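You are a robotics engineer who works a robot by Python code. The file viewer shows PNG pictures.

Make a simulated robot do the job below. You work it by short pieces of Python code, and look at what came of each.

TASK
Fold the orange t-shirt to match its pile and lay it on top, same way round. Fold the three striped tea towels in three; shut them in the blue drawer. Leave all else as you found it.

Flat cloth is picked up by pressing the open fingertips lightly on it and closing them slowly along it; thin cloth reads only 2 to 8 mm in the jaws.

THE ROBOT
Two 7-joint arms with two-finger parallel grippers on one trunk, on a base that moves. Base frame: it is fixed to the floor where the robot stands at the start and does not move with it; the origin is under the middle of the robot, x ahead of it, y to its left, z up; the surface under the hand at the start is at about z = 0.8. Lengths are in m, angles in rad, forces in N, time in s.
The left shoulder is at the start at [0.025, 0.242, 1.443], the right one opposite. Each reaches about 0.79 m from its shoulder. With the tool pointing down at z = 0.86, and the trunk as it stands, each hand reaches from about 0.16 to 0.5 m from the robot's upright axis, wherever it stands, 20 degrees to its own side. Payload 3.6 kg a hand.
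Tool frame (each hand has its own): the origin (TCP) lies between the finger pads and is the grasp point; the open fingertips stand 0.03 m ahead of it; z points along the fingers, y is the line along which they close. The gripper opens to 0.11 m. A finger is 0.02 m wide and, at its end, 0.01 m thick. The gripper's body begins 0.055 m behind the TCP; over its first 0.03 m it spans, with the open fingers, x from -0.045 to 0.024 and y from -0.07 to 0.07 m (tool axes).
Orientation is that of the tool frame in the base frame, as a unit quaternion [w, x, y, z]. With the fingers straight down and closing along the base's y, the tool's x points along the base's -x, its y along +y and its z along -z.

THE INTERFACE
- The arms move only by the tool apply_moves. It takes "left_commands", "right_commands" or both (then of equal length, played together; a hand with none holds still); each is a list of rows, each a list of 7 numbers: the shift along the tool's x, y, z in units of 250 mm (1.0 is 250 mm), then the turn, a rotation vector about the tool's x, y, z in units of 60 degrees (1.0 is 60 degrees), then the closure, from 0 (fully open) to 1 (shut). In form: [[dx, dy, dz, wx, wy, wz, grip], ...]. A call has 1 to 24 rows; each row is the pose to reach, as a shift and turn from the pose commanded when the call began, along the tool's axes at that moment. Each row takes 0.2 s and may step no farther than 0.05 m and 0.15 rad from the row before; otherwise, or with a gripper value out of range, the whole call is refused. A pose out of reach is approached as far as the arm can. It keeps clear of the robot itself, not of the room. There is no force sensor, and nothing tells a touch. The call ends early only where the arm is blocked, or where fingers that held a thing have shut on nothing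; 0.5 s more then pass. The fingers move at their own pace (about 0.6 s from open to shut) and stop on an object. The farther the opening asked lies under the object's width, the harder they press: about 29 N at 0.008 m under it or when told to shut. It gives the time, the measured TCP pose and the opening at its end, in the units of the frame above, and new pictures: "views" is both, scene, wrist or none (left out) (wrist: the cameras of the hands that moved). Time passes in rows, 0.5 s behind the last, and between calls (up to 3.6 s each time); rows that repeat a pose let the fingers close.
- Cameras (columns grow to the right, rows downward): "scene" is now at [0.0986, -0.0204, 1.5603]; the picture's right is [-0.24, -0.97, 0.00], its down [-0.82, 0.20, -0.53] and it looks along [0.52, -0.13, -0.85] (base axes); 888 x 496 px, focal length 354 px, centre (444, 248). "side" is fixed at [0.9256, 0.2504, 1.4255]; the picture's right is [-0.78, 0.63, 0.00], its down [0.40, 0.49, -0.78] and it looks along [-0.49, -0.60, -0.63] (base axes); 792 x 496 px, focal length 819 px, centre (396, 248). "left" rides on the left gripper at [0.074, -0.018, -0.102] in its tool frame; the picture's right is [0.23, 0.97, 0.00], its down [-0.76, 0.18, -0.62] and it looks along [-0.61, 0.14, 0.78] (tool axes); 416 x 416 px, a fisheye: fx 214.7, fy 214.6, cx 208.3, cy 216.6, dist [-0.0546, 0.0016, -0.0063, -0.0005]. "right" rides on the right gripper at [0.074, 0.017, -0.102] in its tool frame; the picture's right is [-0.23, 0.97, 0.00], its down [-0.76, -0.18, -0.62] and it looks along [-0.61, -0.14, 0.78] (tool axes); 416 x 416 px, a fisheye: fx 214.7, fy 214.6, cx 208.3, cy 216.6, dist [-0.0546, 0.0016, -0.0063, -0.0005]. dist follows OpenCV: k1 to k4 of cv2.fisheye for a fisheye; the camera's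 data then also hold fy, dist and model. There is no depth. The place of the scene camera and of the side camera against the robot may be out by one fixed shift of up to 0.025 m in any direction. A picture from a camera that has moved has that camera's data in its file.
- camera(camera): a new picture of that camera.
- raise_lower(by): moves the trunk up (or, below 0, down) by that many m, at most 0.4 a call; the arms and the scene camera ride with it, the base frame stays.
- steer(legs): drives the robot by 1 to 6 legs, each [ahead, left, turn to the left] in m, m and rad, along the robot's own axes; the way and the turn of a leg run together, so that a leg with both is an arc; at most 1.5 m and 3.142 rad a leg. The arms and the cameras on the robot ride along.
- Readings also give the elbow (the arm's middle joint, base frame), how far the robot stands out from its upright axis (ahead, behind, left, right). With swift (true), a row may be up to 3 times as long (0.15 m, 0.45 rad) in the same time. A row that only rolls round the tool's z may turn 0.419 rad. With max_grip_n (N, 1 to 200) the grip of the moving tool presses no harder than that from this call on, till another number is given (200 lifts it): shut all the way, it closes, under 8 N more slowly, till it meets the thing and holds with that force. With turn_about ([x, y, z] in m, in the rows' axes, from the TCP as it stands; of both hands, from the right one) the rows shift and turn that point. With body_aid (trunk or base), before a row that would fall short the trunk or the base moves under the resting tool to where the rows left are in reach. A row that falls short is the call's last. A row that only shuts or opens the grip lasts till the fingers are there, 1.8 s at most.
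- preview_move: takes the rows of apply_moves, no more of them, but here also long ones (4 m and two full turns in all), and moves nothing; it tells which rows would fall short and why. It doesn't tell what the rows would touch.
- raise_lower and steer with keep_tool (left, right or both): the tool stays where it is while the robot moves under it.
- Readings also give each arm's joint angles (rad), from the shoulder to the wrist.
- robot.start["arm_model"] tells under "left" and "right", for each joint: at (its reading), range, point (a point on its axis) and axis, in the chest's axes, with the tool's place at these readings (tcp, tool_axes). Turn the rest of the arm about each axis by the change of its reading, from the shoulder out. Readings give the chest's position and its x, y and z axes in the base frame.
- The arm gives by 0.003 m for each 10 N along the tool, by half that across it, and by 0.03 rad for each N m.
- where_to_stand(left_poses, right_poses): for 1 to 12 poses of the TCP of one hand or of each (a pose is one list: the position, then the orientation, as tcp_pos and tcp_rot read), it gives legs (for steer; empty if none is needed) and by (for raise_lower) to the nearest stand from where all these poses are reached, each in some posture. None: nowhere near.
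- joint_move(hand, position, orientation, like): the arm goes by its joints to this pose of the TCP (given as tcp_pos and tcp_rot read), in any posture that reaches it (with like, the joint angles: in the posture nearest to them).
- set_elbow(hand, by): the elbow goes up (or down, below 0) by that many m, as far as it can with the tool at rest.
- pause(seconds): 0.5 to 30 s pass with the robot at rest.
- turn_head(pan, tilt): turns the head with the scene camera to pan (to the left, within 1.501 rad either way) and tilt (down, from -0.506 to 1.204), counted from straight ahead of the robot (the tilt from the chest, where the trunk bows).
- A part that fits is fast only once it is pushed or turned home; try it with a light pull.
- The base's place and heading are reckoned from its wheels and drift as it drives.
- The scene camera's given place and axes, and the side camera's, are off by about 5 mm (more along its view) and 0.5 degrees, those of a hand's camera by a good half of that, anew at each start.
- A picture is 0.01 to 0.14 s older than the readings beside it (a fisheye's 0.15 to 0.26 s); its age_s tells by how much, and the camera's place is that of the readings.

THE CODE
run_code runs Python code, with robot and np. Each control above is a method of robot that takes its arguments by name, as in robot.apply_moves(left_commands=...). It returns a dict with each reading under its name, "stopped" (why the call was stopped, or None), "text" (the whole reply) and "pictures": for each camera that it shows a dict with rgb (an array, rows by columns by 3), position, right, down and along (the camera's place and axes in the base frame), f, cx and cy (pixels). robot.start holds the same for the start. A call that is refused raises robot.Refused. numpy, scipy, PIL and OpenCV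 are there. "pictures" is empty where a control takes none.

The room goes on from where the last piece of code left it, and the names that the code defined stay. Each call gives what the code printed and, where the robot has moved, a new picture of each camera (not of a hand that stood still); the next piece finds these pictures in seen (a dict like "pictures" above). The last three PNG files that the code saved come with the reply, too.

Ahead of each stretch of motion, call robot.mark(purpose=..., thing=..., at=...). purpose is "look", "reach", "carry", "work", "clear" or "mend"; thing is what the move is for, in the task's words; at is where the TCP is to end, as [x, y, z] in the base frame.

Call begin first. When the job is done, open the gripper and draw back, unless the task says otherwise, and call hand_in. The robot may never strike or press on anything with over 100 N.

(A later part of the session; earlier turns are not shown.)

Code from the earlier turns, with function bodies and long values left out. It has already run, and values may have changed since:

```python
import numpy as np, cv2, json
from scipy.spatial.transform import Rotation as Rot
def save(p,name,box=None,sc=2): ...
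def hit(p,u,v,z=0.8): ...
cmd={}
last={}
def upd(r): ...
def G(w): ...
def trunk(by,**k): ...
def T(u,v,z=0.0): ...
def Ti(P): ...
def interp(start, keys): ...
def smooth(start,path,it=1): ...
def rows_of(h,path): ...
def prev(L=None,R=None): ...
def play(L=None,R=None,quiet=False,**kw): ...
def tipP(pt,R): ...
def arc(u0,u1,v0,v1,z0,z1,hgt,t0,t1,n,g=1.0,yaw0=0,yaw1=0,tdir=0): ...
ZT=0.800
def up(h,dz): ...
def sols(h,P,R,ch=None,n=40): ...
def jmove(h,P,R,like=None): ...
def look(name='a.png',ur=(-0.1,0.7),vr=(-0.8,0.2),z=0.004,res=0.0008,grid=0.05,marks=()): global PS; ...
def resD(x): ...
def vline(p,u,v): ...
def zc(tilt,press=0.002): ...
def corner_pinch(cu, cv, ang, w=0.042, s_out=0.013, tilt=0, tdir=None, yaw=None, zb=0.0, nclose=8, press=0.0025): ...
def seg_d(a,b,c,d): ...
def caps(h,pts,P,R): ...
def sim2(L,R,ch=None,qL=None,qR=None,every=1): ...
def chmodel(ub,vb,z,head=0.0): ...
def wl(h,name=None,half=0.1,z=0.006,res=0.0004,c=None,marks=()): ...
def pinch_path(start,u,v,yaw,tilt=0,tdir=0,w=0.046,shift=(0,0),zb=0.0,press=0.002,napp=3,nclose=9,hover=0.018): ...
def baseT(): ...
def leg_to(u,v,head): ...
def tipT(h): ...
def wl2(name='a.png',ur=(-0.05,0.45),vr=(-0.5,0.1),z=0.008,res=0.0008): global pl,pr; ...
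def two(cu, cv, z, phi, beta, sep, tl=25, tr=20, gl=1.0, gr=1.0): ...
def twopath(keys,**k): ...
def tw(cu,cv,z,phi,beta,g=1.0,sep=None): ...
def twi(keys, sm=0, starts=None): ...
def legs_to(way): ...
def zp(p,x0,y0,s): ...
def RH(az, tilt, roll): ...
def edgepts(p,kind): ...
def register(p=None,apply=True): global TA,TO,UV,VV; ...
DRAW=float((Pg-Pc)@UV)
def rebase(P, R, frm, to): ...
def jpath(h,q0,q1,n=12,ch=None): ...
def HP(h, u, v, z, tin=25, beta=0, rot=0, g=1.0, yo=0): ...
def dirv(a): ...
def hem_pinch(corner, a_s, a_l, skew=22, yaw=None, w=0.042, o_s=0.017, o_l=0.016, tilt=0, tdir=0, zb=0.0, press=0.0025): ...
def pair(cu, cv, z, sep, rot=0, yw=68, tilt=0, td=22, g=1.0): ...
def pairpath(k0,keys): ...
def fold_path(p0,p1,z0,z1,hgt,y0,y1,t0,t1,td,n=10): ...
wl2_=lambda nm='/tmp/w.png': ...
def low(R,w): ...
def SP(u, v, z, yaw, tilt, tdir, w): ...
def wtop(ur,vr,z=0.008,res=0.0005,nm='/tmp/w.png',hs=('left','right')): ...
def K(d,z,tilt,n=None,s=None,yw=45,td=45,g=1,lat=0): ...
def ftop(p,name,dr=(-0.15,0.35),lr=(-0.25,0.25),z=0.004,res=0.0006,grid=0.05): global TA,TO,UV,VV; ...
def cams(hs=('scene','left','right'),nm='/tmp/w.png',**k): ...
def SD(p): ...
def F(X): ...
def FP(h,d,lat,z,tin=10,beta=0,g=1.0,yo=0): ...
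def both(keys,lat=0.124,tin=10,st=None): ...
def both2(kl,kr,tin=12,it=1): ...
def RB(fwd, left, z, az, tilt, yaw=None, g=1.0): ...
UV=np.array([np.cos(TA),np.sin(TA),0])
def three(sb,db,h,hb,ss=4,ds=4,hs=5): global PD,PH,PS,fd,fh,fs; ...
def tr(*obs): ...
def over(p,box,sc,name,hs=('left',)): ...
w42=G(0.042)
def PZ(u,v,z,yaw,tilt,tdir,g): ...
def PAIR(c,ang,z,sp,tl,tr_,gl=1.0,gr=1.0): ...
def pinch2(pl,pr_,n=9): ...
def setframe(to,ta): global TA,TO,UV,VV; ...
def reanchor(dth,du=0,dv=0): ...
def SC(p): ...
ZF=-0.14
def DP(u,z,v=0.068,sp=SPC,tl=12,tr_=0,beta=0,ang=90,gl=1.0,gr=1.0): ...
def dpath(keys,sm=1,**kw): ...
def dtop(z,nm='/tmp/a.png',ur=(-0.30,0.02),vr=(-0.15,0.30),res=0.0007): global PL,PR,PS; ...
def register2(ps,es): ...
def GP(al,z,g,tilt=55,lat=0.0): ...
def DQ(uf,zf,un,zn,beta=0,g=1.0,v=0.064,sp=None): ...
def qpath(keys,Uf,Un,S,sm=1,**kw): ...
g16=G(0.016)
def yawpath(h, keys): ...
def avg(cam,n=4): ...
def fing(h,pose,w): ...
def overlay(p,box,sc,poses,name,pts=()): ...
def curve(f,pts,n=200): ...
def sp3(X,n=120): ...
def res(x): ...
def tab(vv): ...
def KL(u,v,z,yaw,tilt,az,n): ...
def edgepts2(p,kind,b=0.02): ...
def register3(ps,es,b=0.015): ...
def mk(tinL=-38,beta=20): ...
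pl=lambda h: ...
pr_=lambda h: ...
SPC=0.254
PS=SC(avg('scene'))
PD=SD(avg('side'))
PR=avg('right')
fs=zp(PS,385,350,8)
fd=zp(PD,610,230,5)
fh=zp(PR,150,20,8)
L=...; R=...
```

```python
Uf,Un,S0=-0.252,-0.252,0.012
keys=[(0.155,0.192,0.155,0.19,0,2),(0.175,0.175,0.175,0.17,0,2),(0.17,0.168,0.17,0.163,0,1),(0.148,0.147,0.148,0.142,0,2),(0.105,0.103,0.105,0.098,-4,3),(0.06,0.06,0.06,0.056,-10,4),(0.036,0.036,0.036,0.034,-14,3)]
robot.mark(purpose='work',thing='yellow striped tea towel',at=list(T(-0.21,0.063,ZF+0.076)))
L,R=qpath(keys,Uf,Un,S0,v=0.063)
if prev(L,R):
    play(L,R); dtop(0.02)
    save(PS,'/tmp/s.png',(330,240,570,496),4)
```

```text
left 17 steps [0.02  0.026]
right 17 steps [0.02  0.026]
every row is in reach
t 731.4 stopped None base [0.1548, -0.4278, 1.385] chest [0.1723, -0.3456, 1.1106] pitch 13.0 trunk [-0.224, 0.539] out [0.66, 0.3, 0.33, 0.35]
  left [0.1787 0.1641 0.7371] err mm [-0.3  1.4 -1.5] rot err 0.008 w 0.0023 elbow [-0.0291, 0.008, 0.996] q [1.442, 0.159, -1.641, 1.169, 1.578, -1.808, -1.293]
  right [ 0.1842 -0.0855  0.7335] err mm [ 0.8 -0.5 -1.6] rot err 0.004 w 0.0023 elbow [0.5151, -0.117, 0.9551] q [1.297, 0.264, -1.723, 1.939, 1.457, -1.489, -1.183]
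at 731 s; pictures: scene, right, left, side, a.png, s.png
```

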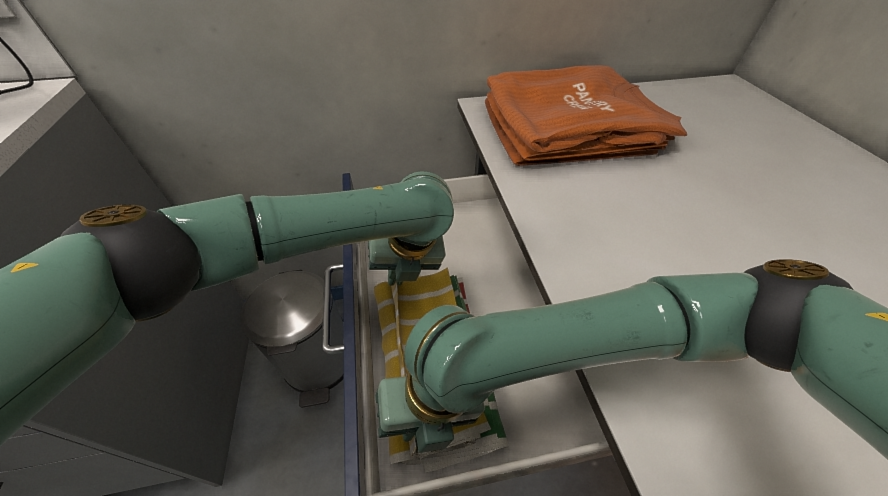

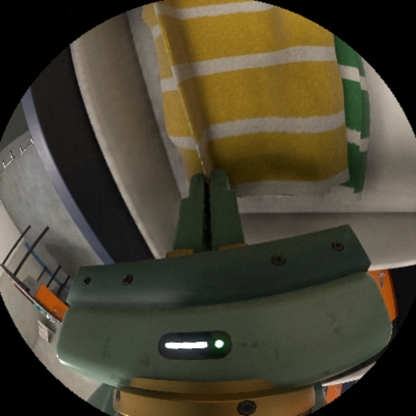

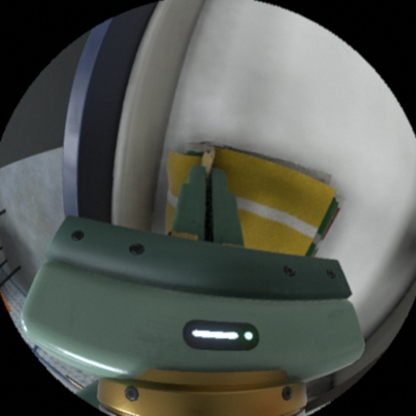

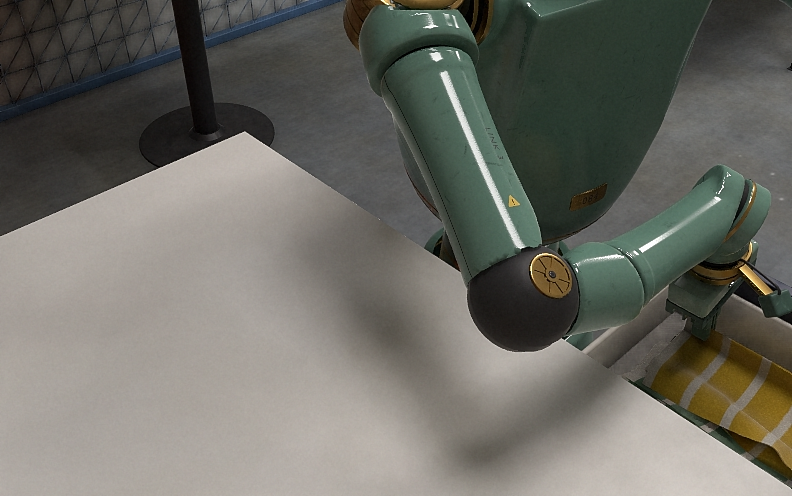

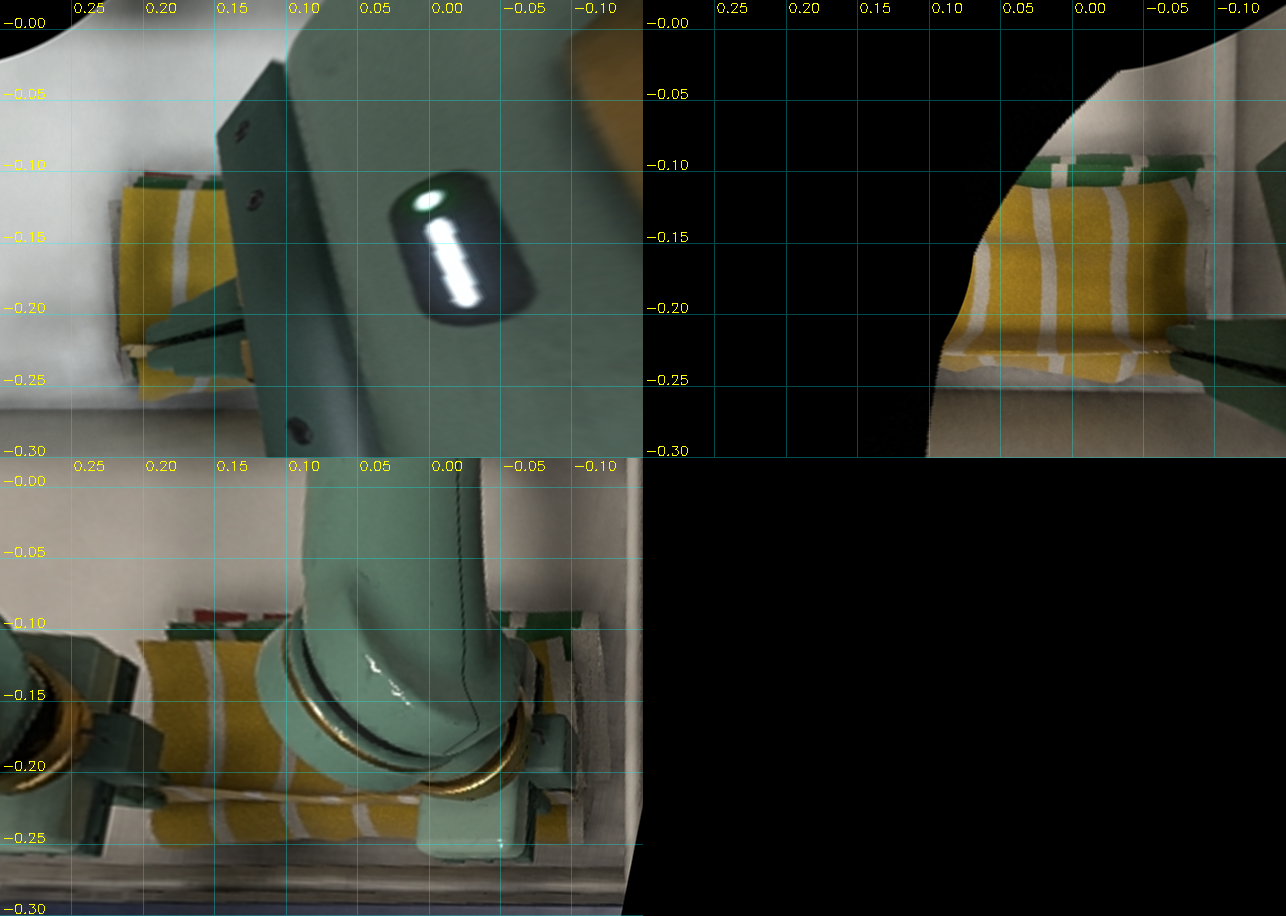

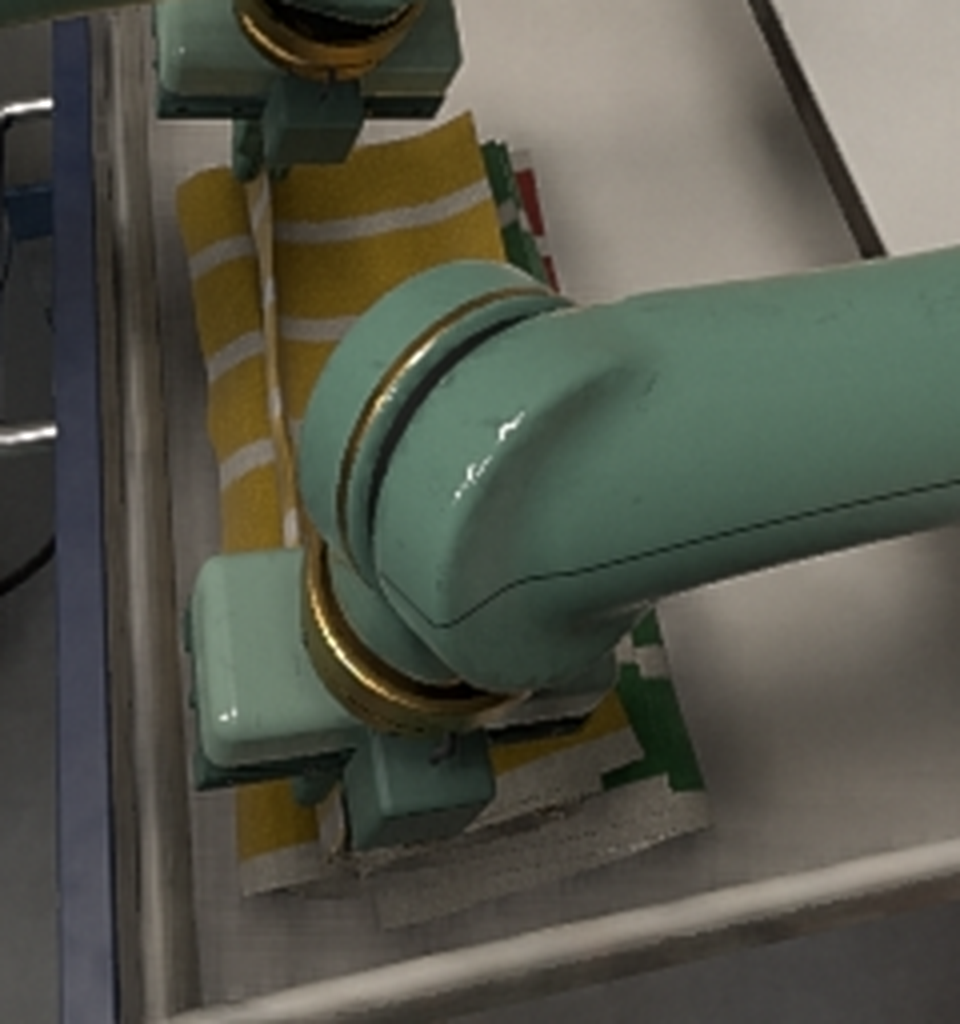

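```python
keys=[(0.027,0.025,0.027,0.024,-15,2),(0.025,0.021,0.025,0.021,-15,1,g16),(0.024,0.02,0.024,0.02,-15,2,g16),(0.014,0.02,0.014,0.02,-15,2,g16),(0.012,0.05,0.012,0.05,-14,3,g16),(0.04,0.11,0.04,0.11,-7,2,w42),(0.06,0.17,0.06,0.17,0,2,w42)]
robot.mark(purpose='clear',thing='yellow striped tea towel',at=list(T(-0.192,0.063,0.072)))
L,R=qpath(keys,Uf,Un,S0,v=0.063)
if prev(L,R): play(L,R)
dtop(0.025); save(PS,'/tmp/s.png',(330,240,570,496),4)
PD=SD(avg('side')); save(PD,'/tmp/d.png',(590,230,792,470),4)
```

```text
left 14 steps [0.032 0.061]
right 14 steps [0.032 0.061]
every row is in reach
t 734.7 stopped None base [0.1548, -0.4278, 1.385] chest [0.1721, -0.3457, 1.1108] pitch 13.0 trunk [-0.224, 0.539] out [0.66, 0.3, 0.37, 0.32]
  left [0.1957 0.1645 0.8729] err mm [-0.2  1.5 -0.5] rot err 0.007 w 0.0422 elbow [-0.0762, 0.0273, 1.0619] q [1.642, 0.318, -1.501, 1.47, 1.805, -1.861, -1.201]
  right [ 0.2006 -0.0851  0.8704] err mm [ 0.5 -0.4 -1.6] rot err 0.003 w 0.0422 elbow [0.4888, -0.068, 1.0869] q [1.744, 0.152, -1.681, 2.061, 2.03, -1.801, -0.866]
at 735 s; pictures: scene, right, left, side, a.png, s.png, d.png
```

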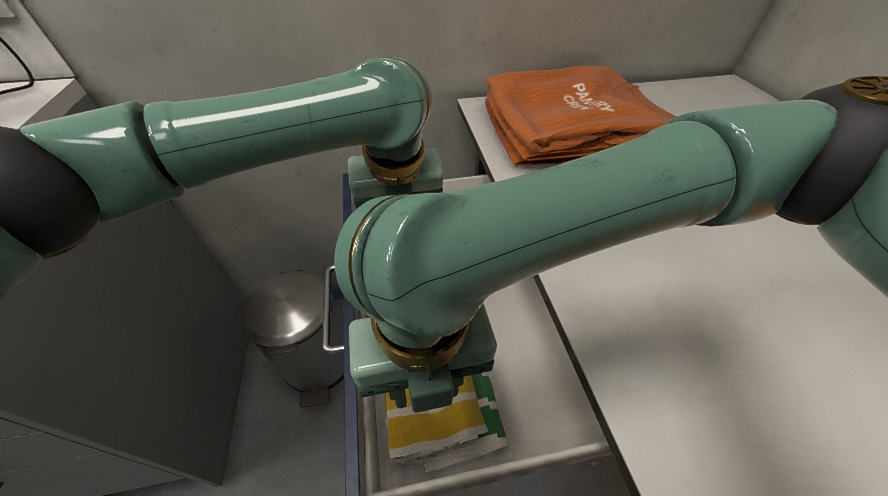

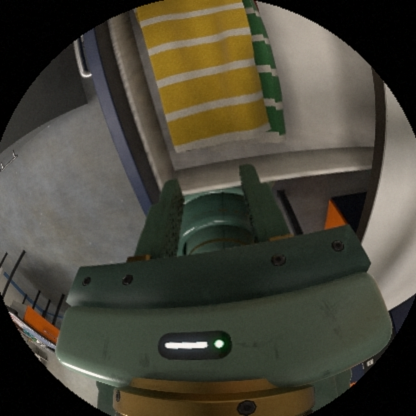

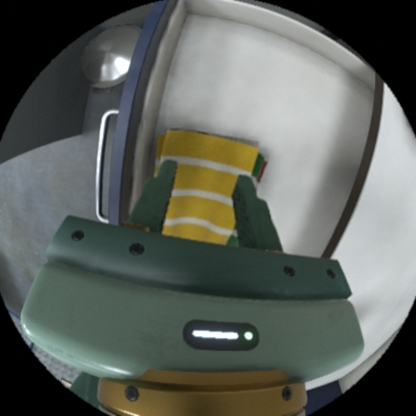

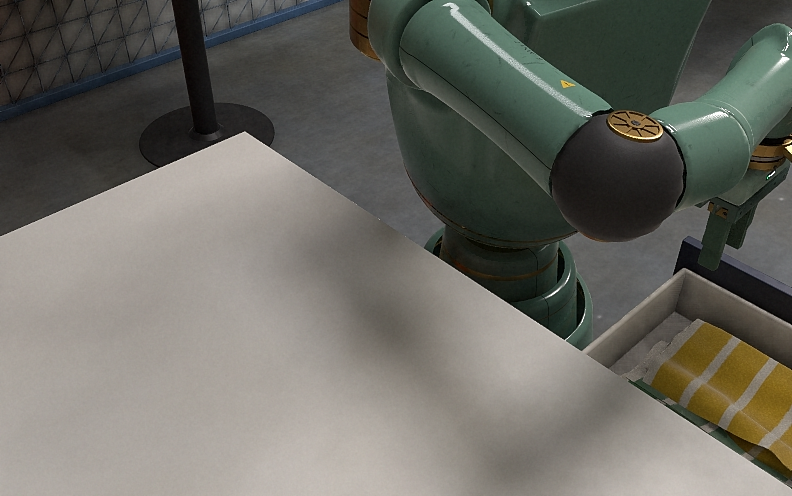

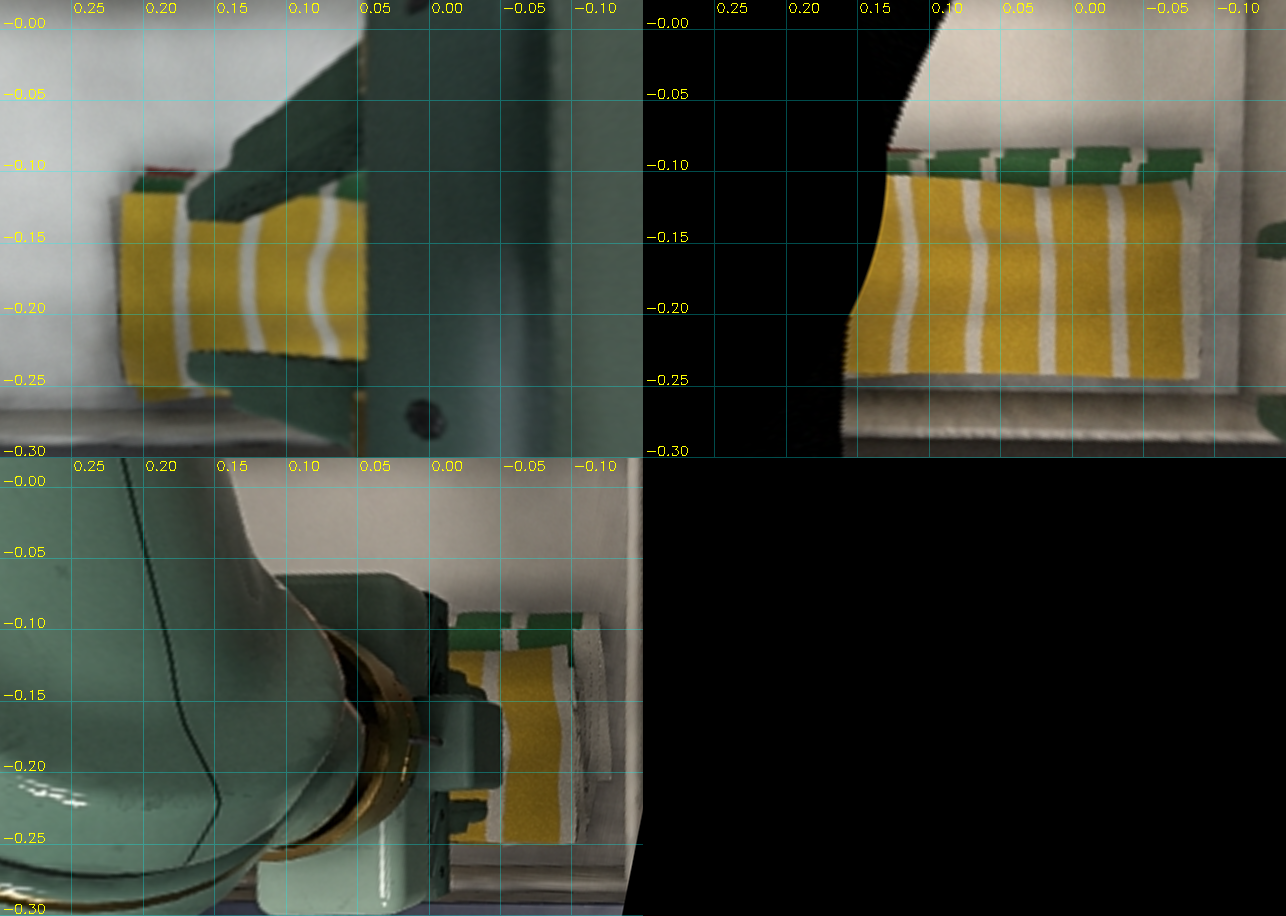

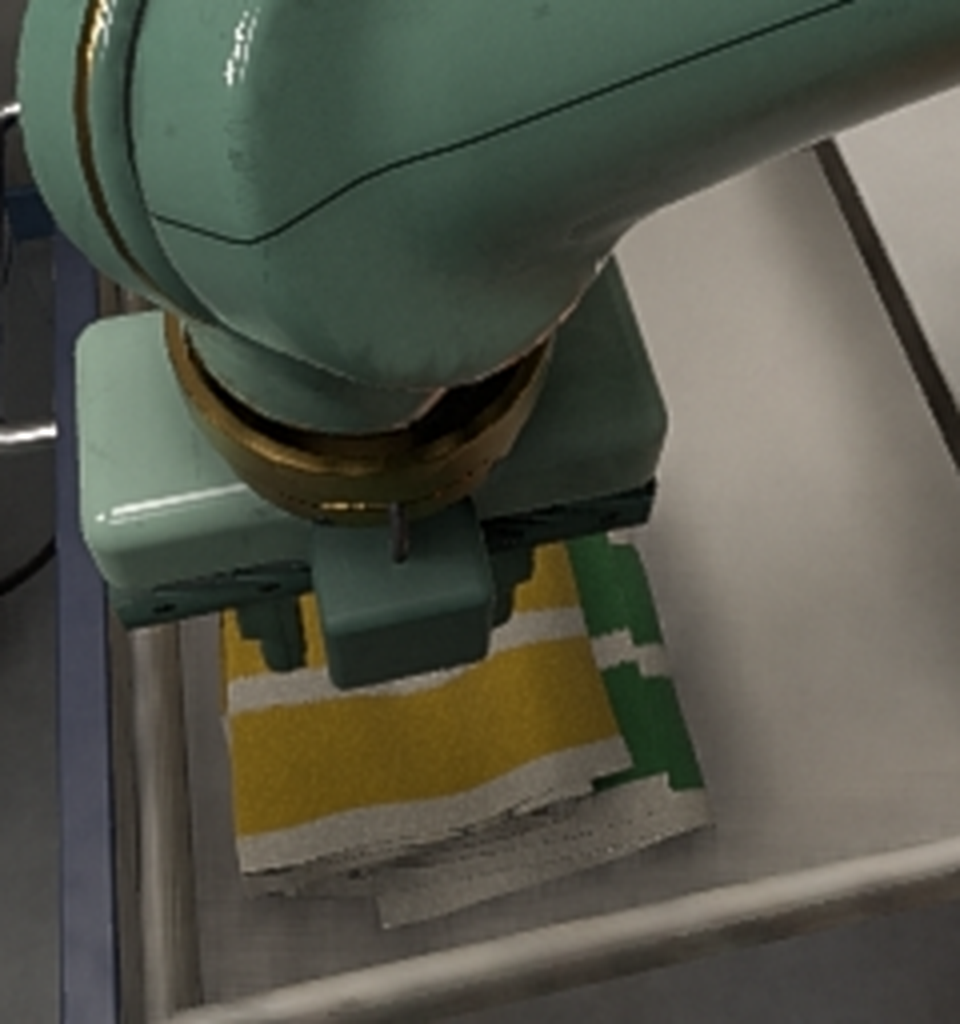

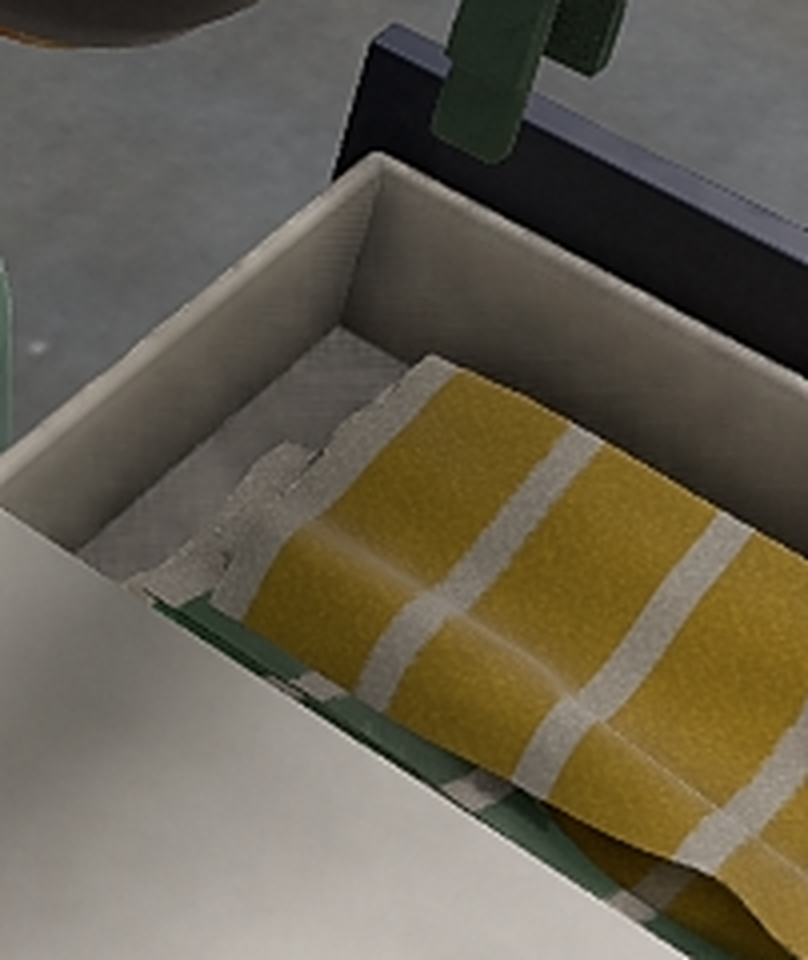

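```python
PL=avg('left'); PR=avg('right'); PS=SC(avg('scene'))
save(PL,'/tmp/l.png',(80,90,160,235),7); save(PS,'/tmp/s.png',(310,250,370,365),8); save(PR,'/tmp/r.png',(55,10,135,110),9)
fl=zp(PL,80,90,7); fs=zp(PS,310,250,8); fr=zp(PR,55,10,9)
print(DRAW)
```

```text
0.31376916490091444
at 735 s; pictures: l.png, s.png, r.png
```

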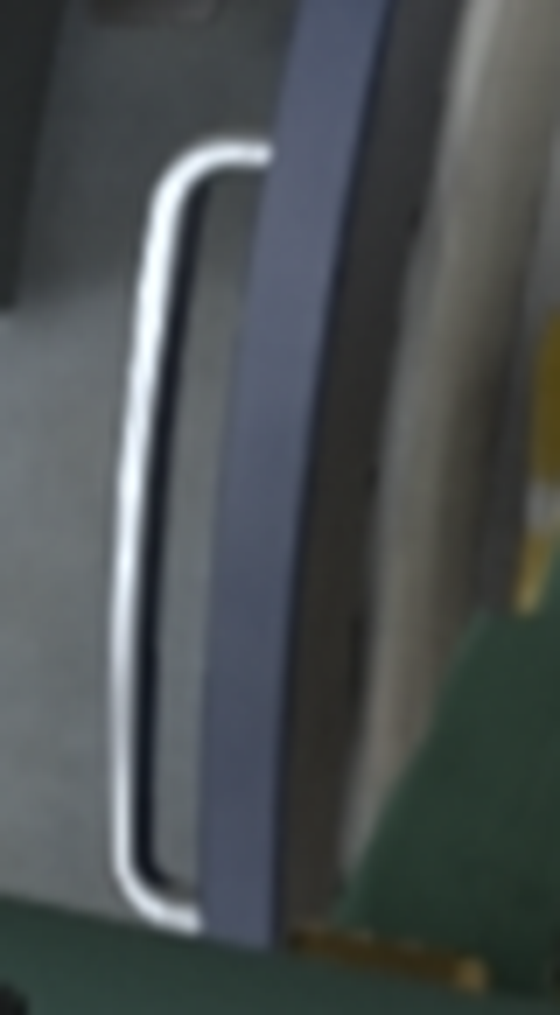

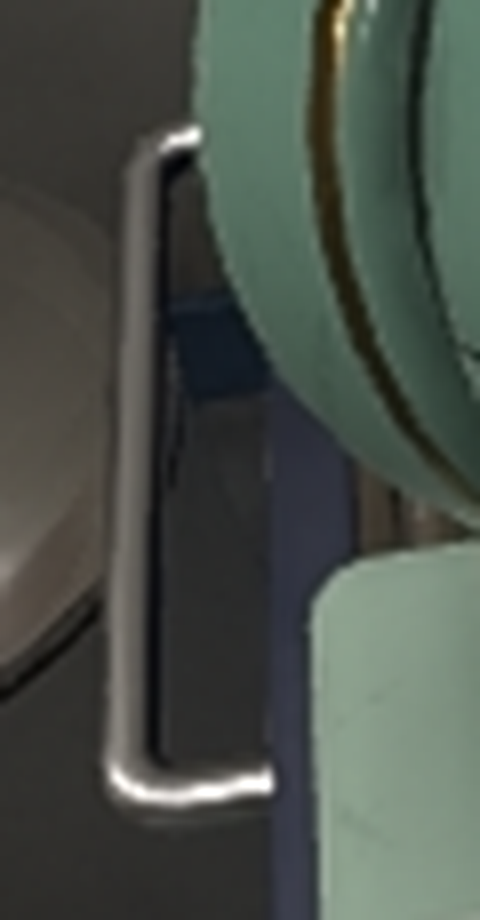

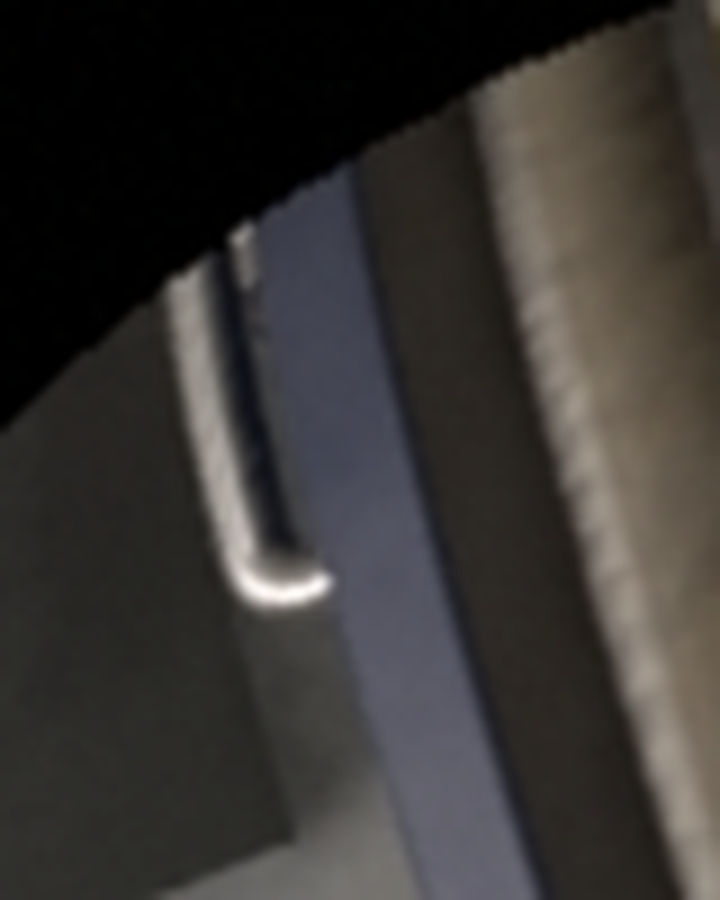

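```python
print('near',end=' '); tr(fl(143,893),fr(265,575)); tr(fl(143,893),fr(265,575),fs(142,788))
print('far',end=' '); tr(fl(192,178),fs(158,160))
for z in(-0.077,-0.085):
    print(z,[Ti(hit(*o,z=ZT+z)).round(4) for o in (fl(134,600),fl(172,280),fs(138,500),fr(225,400))])
print('panel outer top edge',[Ti(hit(*o,z=ZT-0.034)).round(4) for o in (fl(212,600),fs(272,700),fr(305,470))])
for az,ti,ro in[(20,62,-90),(20,62,90)]:
    Rg=RH(az,ti,ro); print(ro,'x',tab(Rg[:,0]).round(2),'y',tab(Rg[:,1]).round(2),'z',tab(Rg[:,2]).round(2))
print('now x',tab(cmd['left'][1][:,0]).round(2),'y',tab(cmd['left'][1][:,1]).round(2))
```

```text
near [-0.325  0.075 -0.08 ] [0.0032 0.0032]
[-0.33   0.07  -0.092] [0.004  0.0078 0.0061]
far [-0.332  0.224 -0.093] [0.0035 0.0035]
-0.077 [array([-0.3305,  0.1408, -0.077 ]), array([-0.329 ,  0.2053, -0.077 ]), array([-0.327,  0.12 , -0.077]), array([-0.3187,  0.1081, -0.077 ])]
-0.085 [array([-0.3342,  0.1379, -0.085 ]), array([-0.3326,  0.2043, -0.085 ]), array([-0.3291,  0.1252, -0.085 ]), array([-0.3233,  0.1113, -0.085 ])]
panel outer top edge [array([-0.2959,  0.1583, -0.034 ]), array([-0.2915,  0.0454, -0.034 ]), array([-0.2855,  0.0739, -0.034 ])]
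-90 x [ 0.34 -0.94 -0.  ] y [-0.44 -0.16 -0.88] z [ 0.83  0.3  -0.47]
90 x [-0.34  0.94 -0.  ] y [0.44 0.16 0.88] z [ 0.83  0.3  -0.47]
now x [0.   0.98 0.21] y [ 1. -0. -0.]
at 735 s; pictures: none, as the robot has not moved
```

```python
Rg=RH(18,62,90); BAR=np.array([-0.329,0.148,-0.08])
Pg=T(*BAR)-0.014*Rg[:,2]
def mixR(a,b,s): return a@Rot.from_rotvec(Rot.from_matrix(a.T@b).as_rotvec()*s).as_matrix()
R0=cmd['left'][1]; R1=mixR(R0,Rg,0.4); R2=mixR(R0,Rg,0.8)
g40=G(0.04)
L=smooth(cmd['left'],interp(cmd['left'],[(tipP(T(-0.29,0.172,0.05),R1),R1,g40,5),(tipP(T(-0.365,0.145,0.0),R2),R2,g40,5),(Pg-0.055*Rg[:,2],Rg,g40,4)]),1)
Rr=smooth(cmd['right'],interp(cmd['right'],[(*RB(0.39,-0.1,0.085,0,4,180+8,w42),6),(*RB(0.44,-0.22,0.10,0,10,180,w42),8)]),2)
push=interp(L[-1],[(Pg,Rg,1.0,3),(Pg+0.314*UV,Rg,1.0,14)])
sim2(L+push,Rr,every=3); prev(L+push,Rr)
```

```text
0 L [ 1.6  0.4 -1.5  1.6  1.8 -1.8 -1.2] e0.000 [-0.5   0.05  0.25] R [ 1.8  0.2 -1.7  2.1  2.  -1.8 -0.9] e0.000 [ 0.12 -0.06  0.29] gap 0.093
3 L [ 1.5  0.8 -1.3  1.9  1.7 -1.5 -1.4] e0.000 [-0.6   0.01  0.23] R [ 1.8  0.4 -1.7  2.2  2.1 -1.8 -0.9] e0.000 [ 0.18 -0.09  0.31] gap 0.171
6 L [ 1.2  1.  -1.2  2.   1.6 -1.1 -1.6] e0.000 [-0.68 -0.05  0.21] R [ 1.9  0.6 -1.7  2.3  2.1 -1.8 -1. ] e0.000 [ 0.23 -0.12  0.32] gap 0.245
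9 L [ 0.9  1.2 -1.1  1.9  1.9 -0.7 -2.2] e0.000 [-0.72 -0.11  0.21] R [ 1.9  0.8 -1.6  2.3  2.1 -1.8 -1.1] e0.000 [ 0.26 -0.16  0.32] gap 0.340
12 L [ 0.5  1.1 -0.8  1.8  2.1 -0.6 -2.6] e0.000 [-0.71 -0.14  0.16] R [ 1.9  1.  -1.6  2.3  2.  -1.8 -1.2] e0.000 [ 0.29 -0.2   0.32] gap 0.373
15 L [ 0.4  0.8 -0.5  1.7  2.  -0.8 -2.6] e0.000 [-0.66 -0.16  0.09] R [ 1.9  1.  -1.6  2.3  2.  -1.8 -1.3] e0.000 [ 0.3  -0.21  0.32] gap 0.373
18 L [ 0.4  0.7 -0.5  1.6  1.8 -0.8 -2.4] e0.000 [-0.62 -0.14  0.06] R [ 1.9  1.  -1.6  2.3  2.  -1.8 -1.3] e0.000 [ 0.3  -0.21  0.32] gap 0.372
21 L [ 0.5  0.5 -0.6  1.6  1.5 -0.8 -2.3] e0.000 [-0.57 -0.13  0.05] R [ 1.9  1.  -1.6  2.3  2.  -1.8 -1.3] e0.000 [ 0.3  -0.21  0.32] gap 0.320
24 L [ 0.6  0.4 -0.7  1.5  1.4 -0.7 -2.1] e0.000 [-0.52 -0.11  0.04] R [ 1.9  1.  -1.6  2.3  2.  -1.8 -1.3] e0.000 [ 0.3  -0.21  0.32] gap 0.273
27 L [ 0.7  0.2 -0.8  1.4  1.2 -0.7 -2.1] e0.000 [-0.47 -0.1   0.04] R [ 1.9  1.  -1.6  2.3  2.  -1.8 -1.3] e0.000 [ 0.3  -0.21  0.32] gap 0.225
30 L [ 0.8  0.  -0.8  1.2  1.1 -0.6 -2. ] e0.000 [-0.41 -0.09  0.05] R [ 1.9  1.  -1.6  2.3  2.  -1.8 -1.3] e0.000 [ 0.3  -0.21  0.32] gap 0.180
left 31 steps [0.022 0.089]
right 31 steps [0.022 0.022]
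every row is in reach
at 735 s; pictures: scene, side
```

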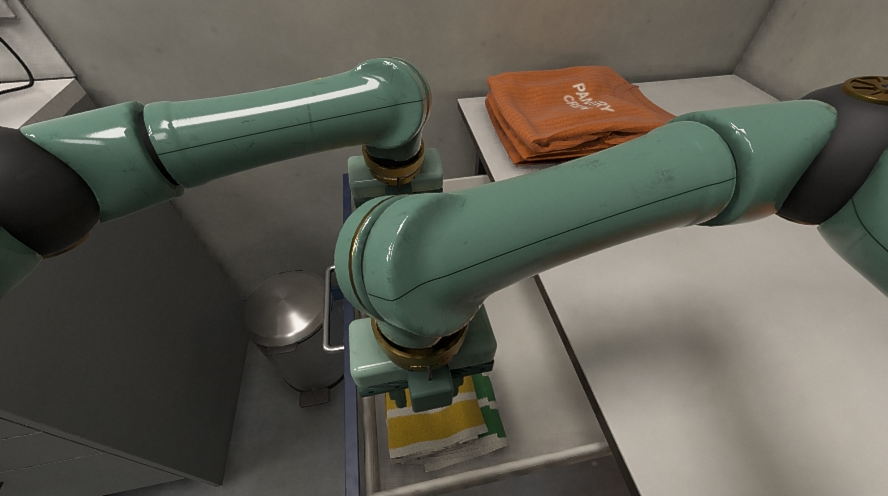

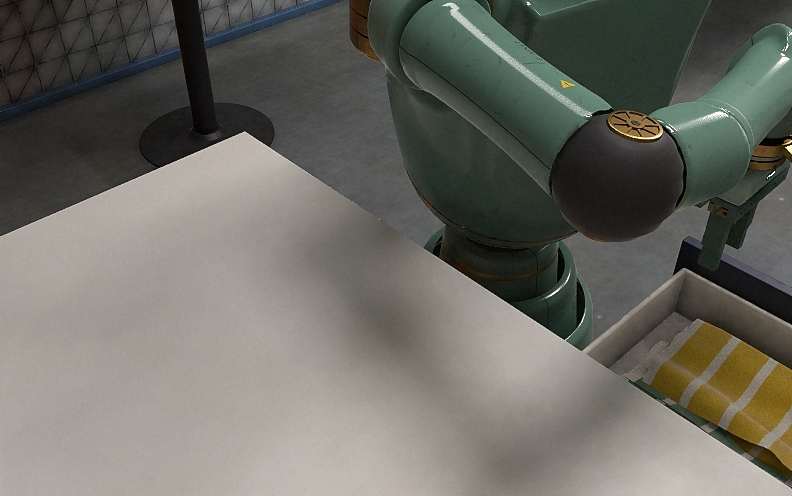

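```python
robot.mark(purpose='reach',thing='blue drawer handle',at=list(Pg))
play(L,Rr)
PL=avg('left'); PS=SC(avg('scene')); PD=SD(avg('side'))
overlay(PL,(90,60,330,300),4,[(cmd['left'],0.04),((Pg,Rg),0.04)],'/tmp/l.png',[BAR+np.array([0,d,0]) for d in(-0.06,-0.03,0,0.03,0.06)])
save(PS,'/tmp/s.png',(250,200,570,496),4)
```

```text
t 738.6 stopped None base [0.1548, -0.4278, 1.385] chest [0.1721, -0.3458, 1.1108] pitch 13.0 trunk [-0.224, 0.539] out [0.53, 0.3, 0.58, 0.55]
  left [0.0014 0.1062 0.7511] err mm [-0.6  1.1 -1.3] rot err 0.006 w 0.0393 elbow [-0.311, -0.165, 0.9571] q [0.548, 1.089, -0.846, 1.717, 2.351, -0.567, -2.845]
  right [ 0.4511 -0.0402  0.9282] err mm [-0.2  0.9 -1.3] rot err 0.003 w 0.0422 elbow [0.6909, -0.226, 1.113] q [1.833, 0.997, -1.576, 2.297, 2.021, -1.854, -1.251]
at 739 s; pictures: scene, right, left, side, l.png, s.png
```

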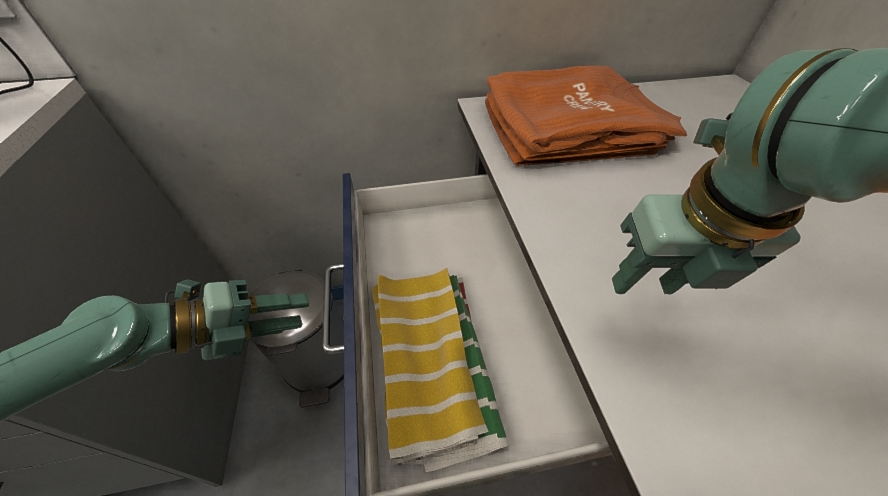

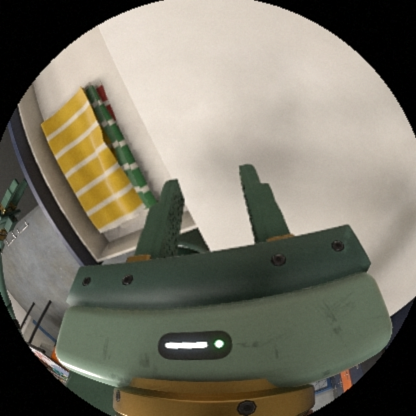

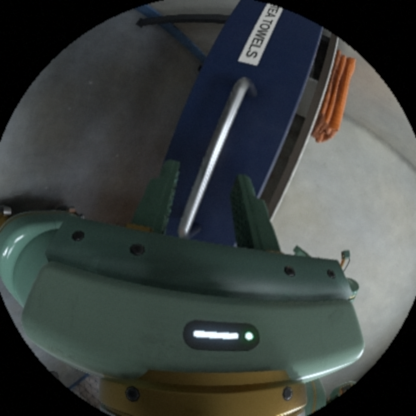

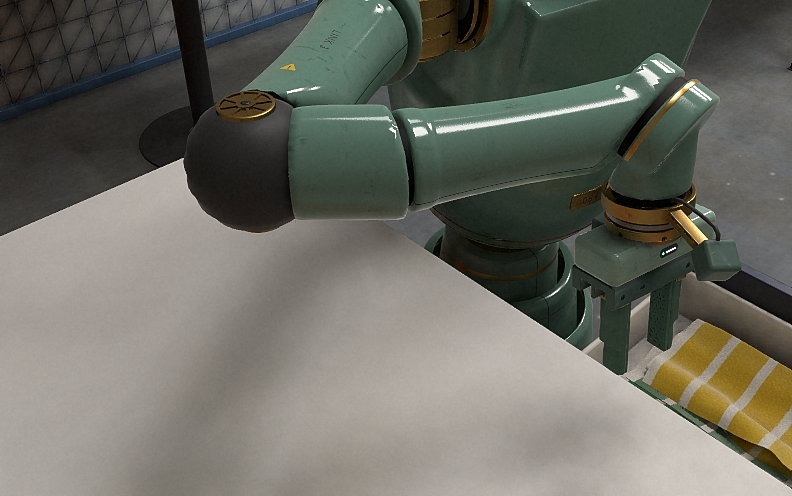

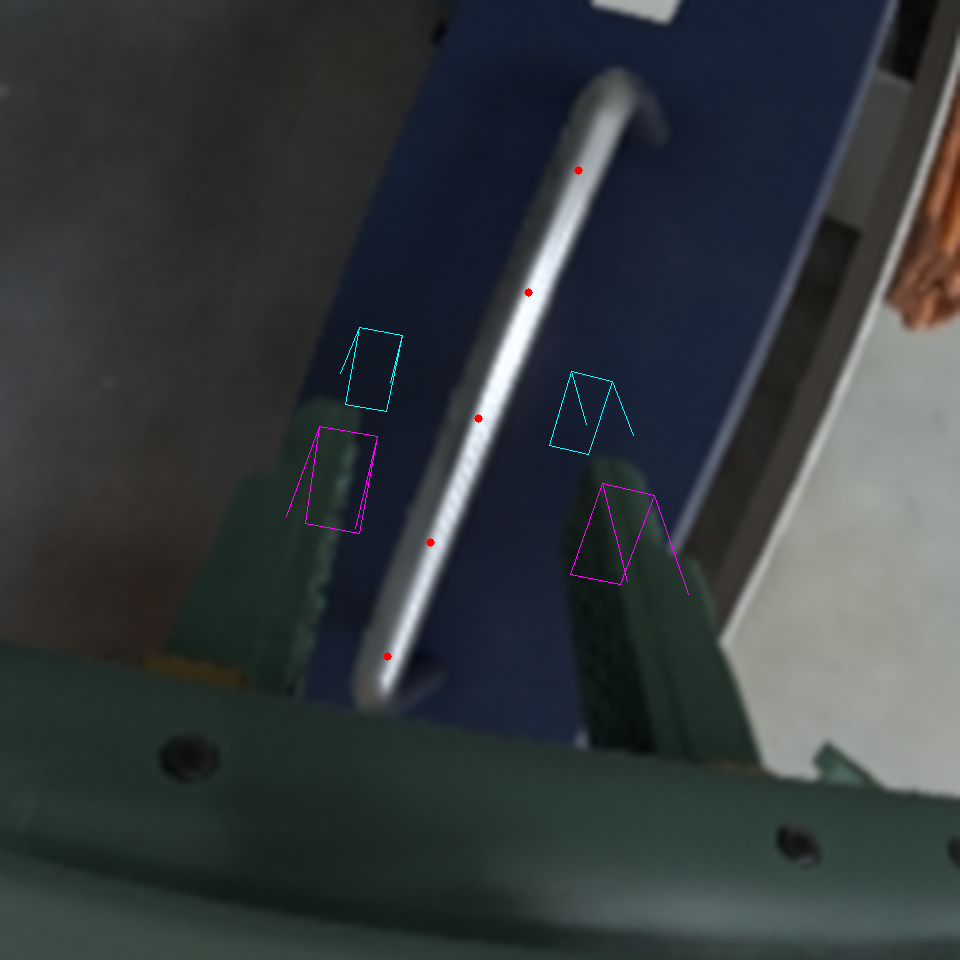

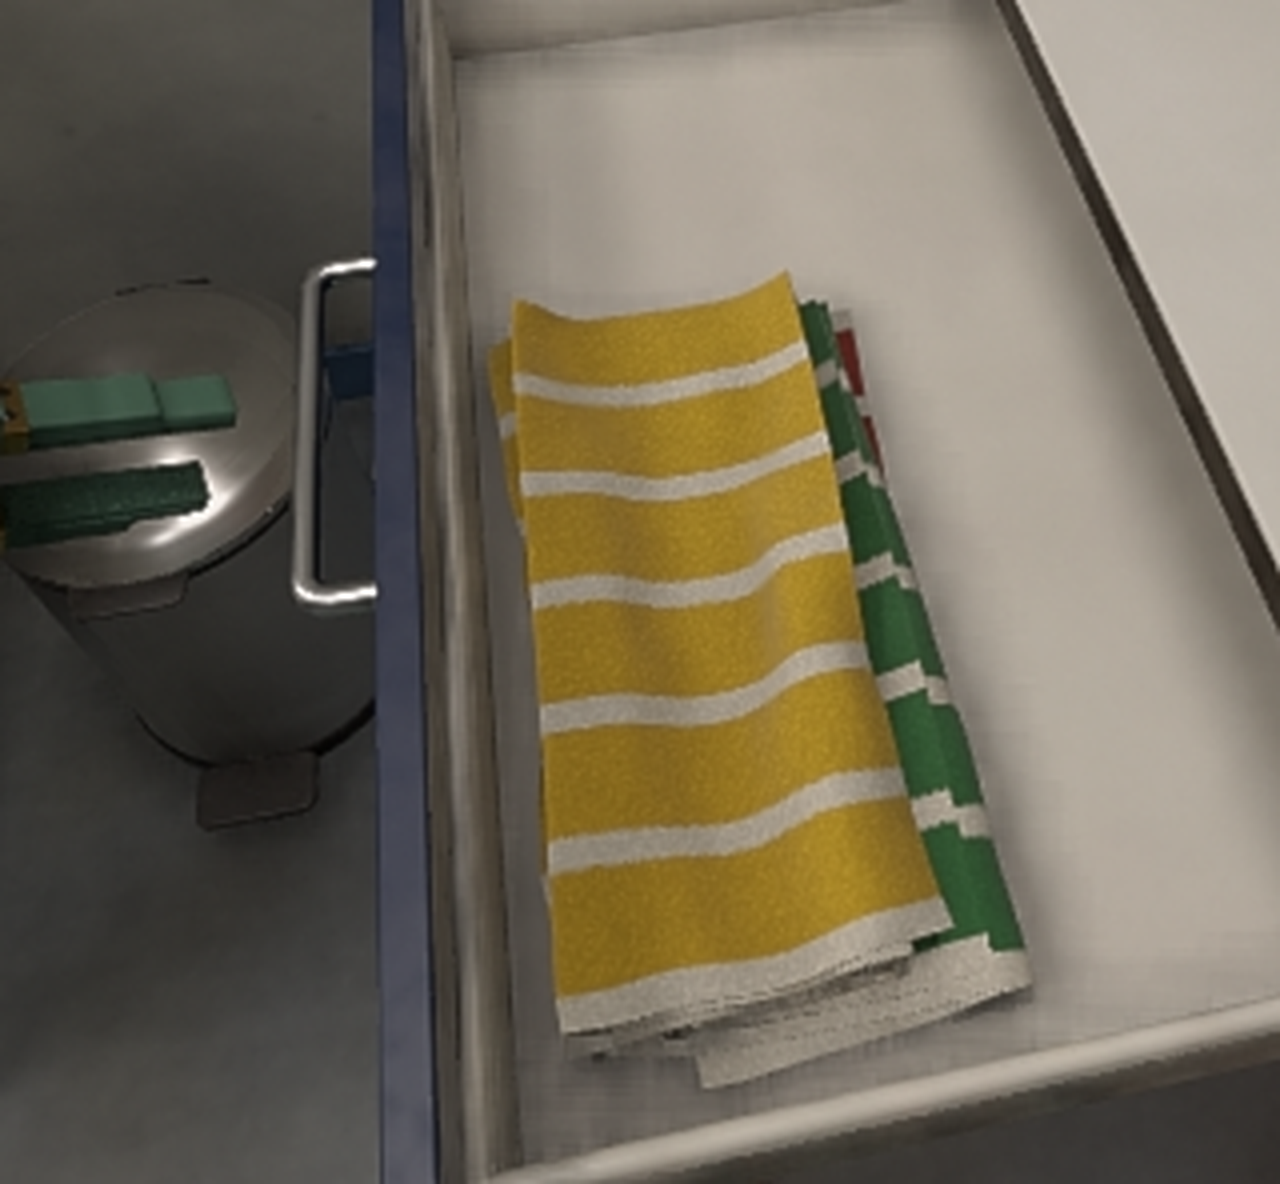

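```python
PR=avg('right'); fs=zp(PS,250,200,4)
X1=tr(fs(788,272),(PR,82.5,87.5)); X2=tr(fs(515,302),(PR,41.5,125.5))
if max(X1[2],X2[2])<-0.06:
    Pg=T(*BAR)-0.014*Rg[:,2]+0.002*Rg[:,1]
    L=interp(cmd['left'],[(Pg,Rg,g40,4),(None,None,1.0,3),(None,None,None,1)])
    if prev(L) and play(L):
        print('grip',last['left_grip_width'])
        if 0.006<last['left_grip_width']<0.016:
            robot.mark(purpose='work',thing='blue drawer',at=list(Pg+0.314*UV))
            ss=np.linspace(0,1,21)[1:]; ss=0.5*ss+0.5*(3*ss**2-2*ss**3)
            L=[(Pg+0.295*s*UV,Rg,1.0) for s in ss]
            play(L); print(tab(np.array(last['left_tcp_pos'])-cmd['left'][0]).round(4))
```

```text
[-0.11   0.202 -0.116] [0.0013 0.0013]
[-0.241  0.203 -0.106] [0.0021 0.0021]
left 8 steps [0.014 0.   ]
every row is in reach
t 741.1 stopped None base [0.1548, -0.4278, 1.385] chest [0.1724, -0.3462, 1.1114] pitch 12.9 trunk [-0.224, 0.539] out [0.55, 0.3, 0.55, 0.55]
  left [0.0494 0.1232 0.7288] err mm [0.6 2.  0.5] rot err 0.016 w 0.0145 elbow [-0.2709, -0.1528, 0.9141] q [0.565, 0.892, -0.808, 1.616, 2.11, -0.606, -2.695]
  right [ 0.4513 -0.0403  0.928 ] err mm [-0.   0.8 -1.5] rot err 0.003 w 0.0422 elbow [0.6908, -0.226, 1.1139] q [1.829, 0.997, -1.578, 2.295, 2.019, -1.852, -1.251]
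grip 0.0145
t 745.6 stopped None base [0.1548, -0.4278, 1.385] chest [0.1716, -0.3468, 1.1115] pitch 12.9 trunk [-0.224, 0.539] out [0.61, 0.3, 0.35, 0.55]
  left [0.3389 0.1267 0.7282] err mm [-4.8  0.5 -0.1] rot err 0.02 w 0.0145 elbow [-0.062, -0.0781, 0.8699] q [0.892, 0.204, -1.117, 1.269, 1.131, -0.466, -1.85]
  right [ 0.4508 -0.0411  0.9288] err mm [-0.5  0.  -0.7] rot err 0.002 w 0.0422 elbow [0.6908, -0.226, 1.1139] q [1.831, 0.997, -1.578, 2.295, 2.019, -1.854, -1.251]
[-0.0048  0.0006 -0.0001]
at 746 s; pictures: scene, left, side
```

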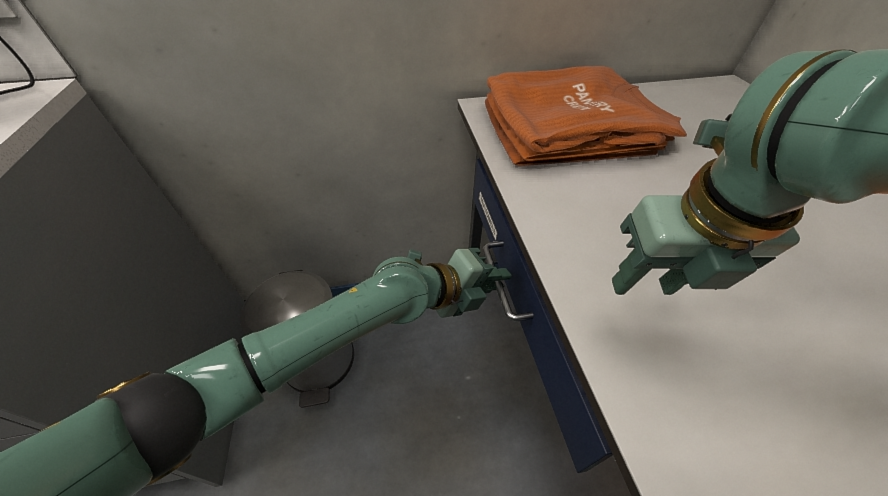

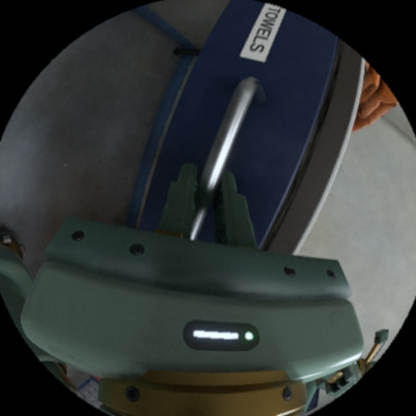

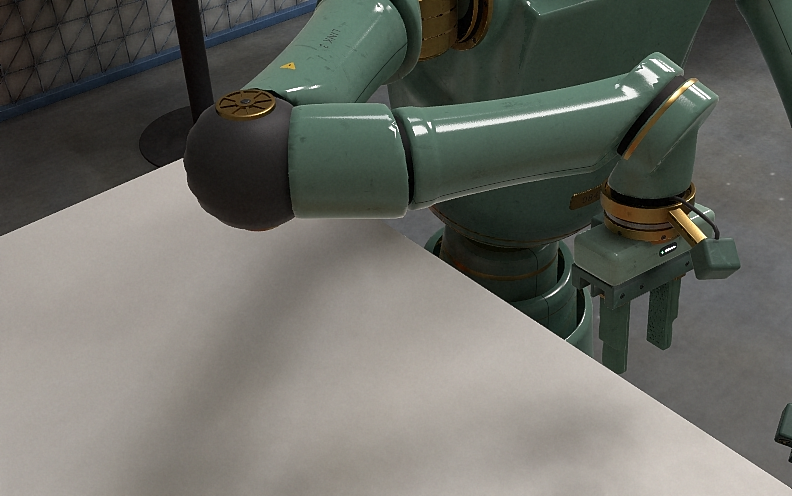

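```python
x0=Ti(np.array([0.0494,0.1232,0.7288]))[0]
for s,n in[(0.323,5),(0.328,1)]:
    r=robot.apply_moves(left_commands=rows_of('left',interp(cmd['left'],[(Pg+s*UV,Rg,1.0,n)]))); upd(r); cmd['left']=[Pg+s*UV,Rg,1.0]
    moved=Ti(np.array(r['left_tcp_pos']))[0]-x0; e=tab(np.array(r['left_tcp_pos'])-cmd['left'][0])
    print(s,'moved',round(moved,4),'err',e.round(4),r['stopped'],r['left_grip_width'])
    if e[0]<-0.0085 or r['stopped']: break
PS=SC(avg('scene')); save(PS,'/tmp/s.png',(420,140,660,496),3)
```

```text
0.323 moved 0.3141 err [-0.0082  0.0004 -0.0003] None 0.0145
0.328 moved 0.3155 err [-0.0118  0.0011 -0.0008] None 0.0149
at 748 s; pictures: scene, left, side, s.png
```

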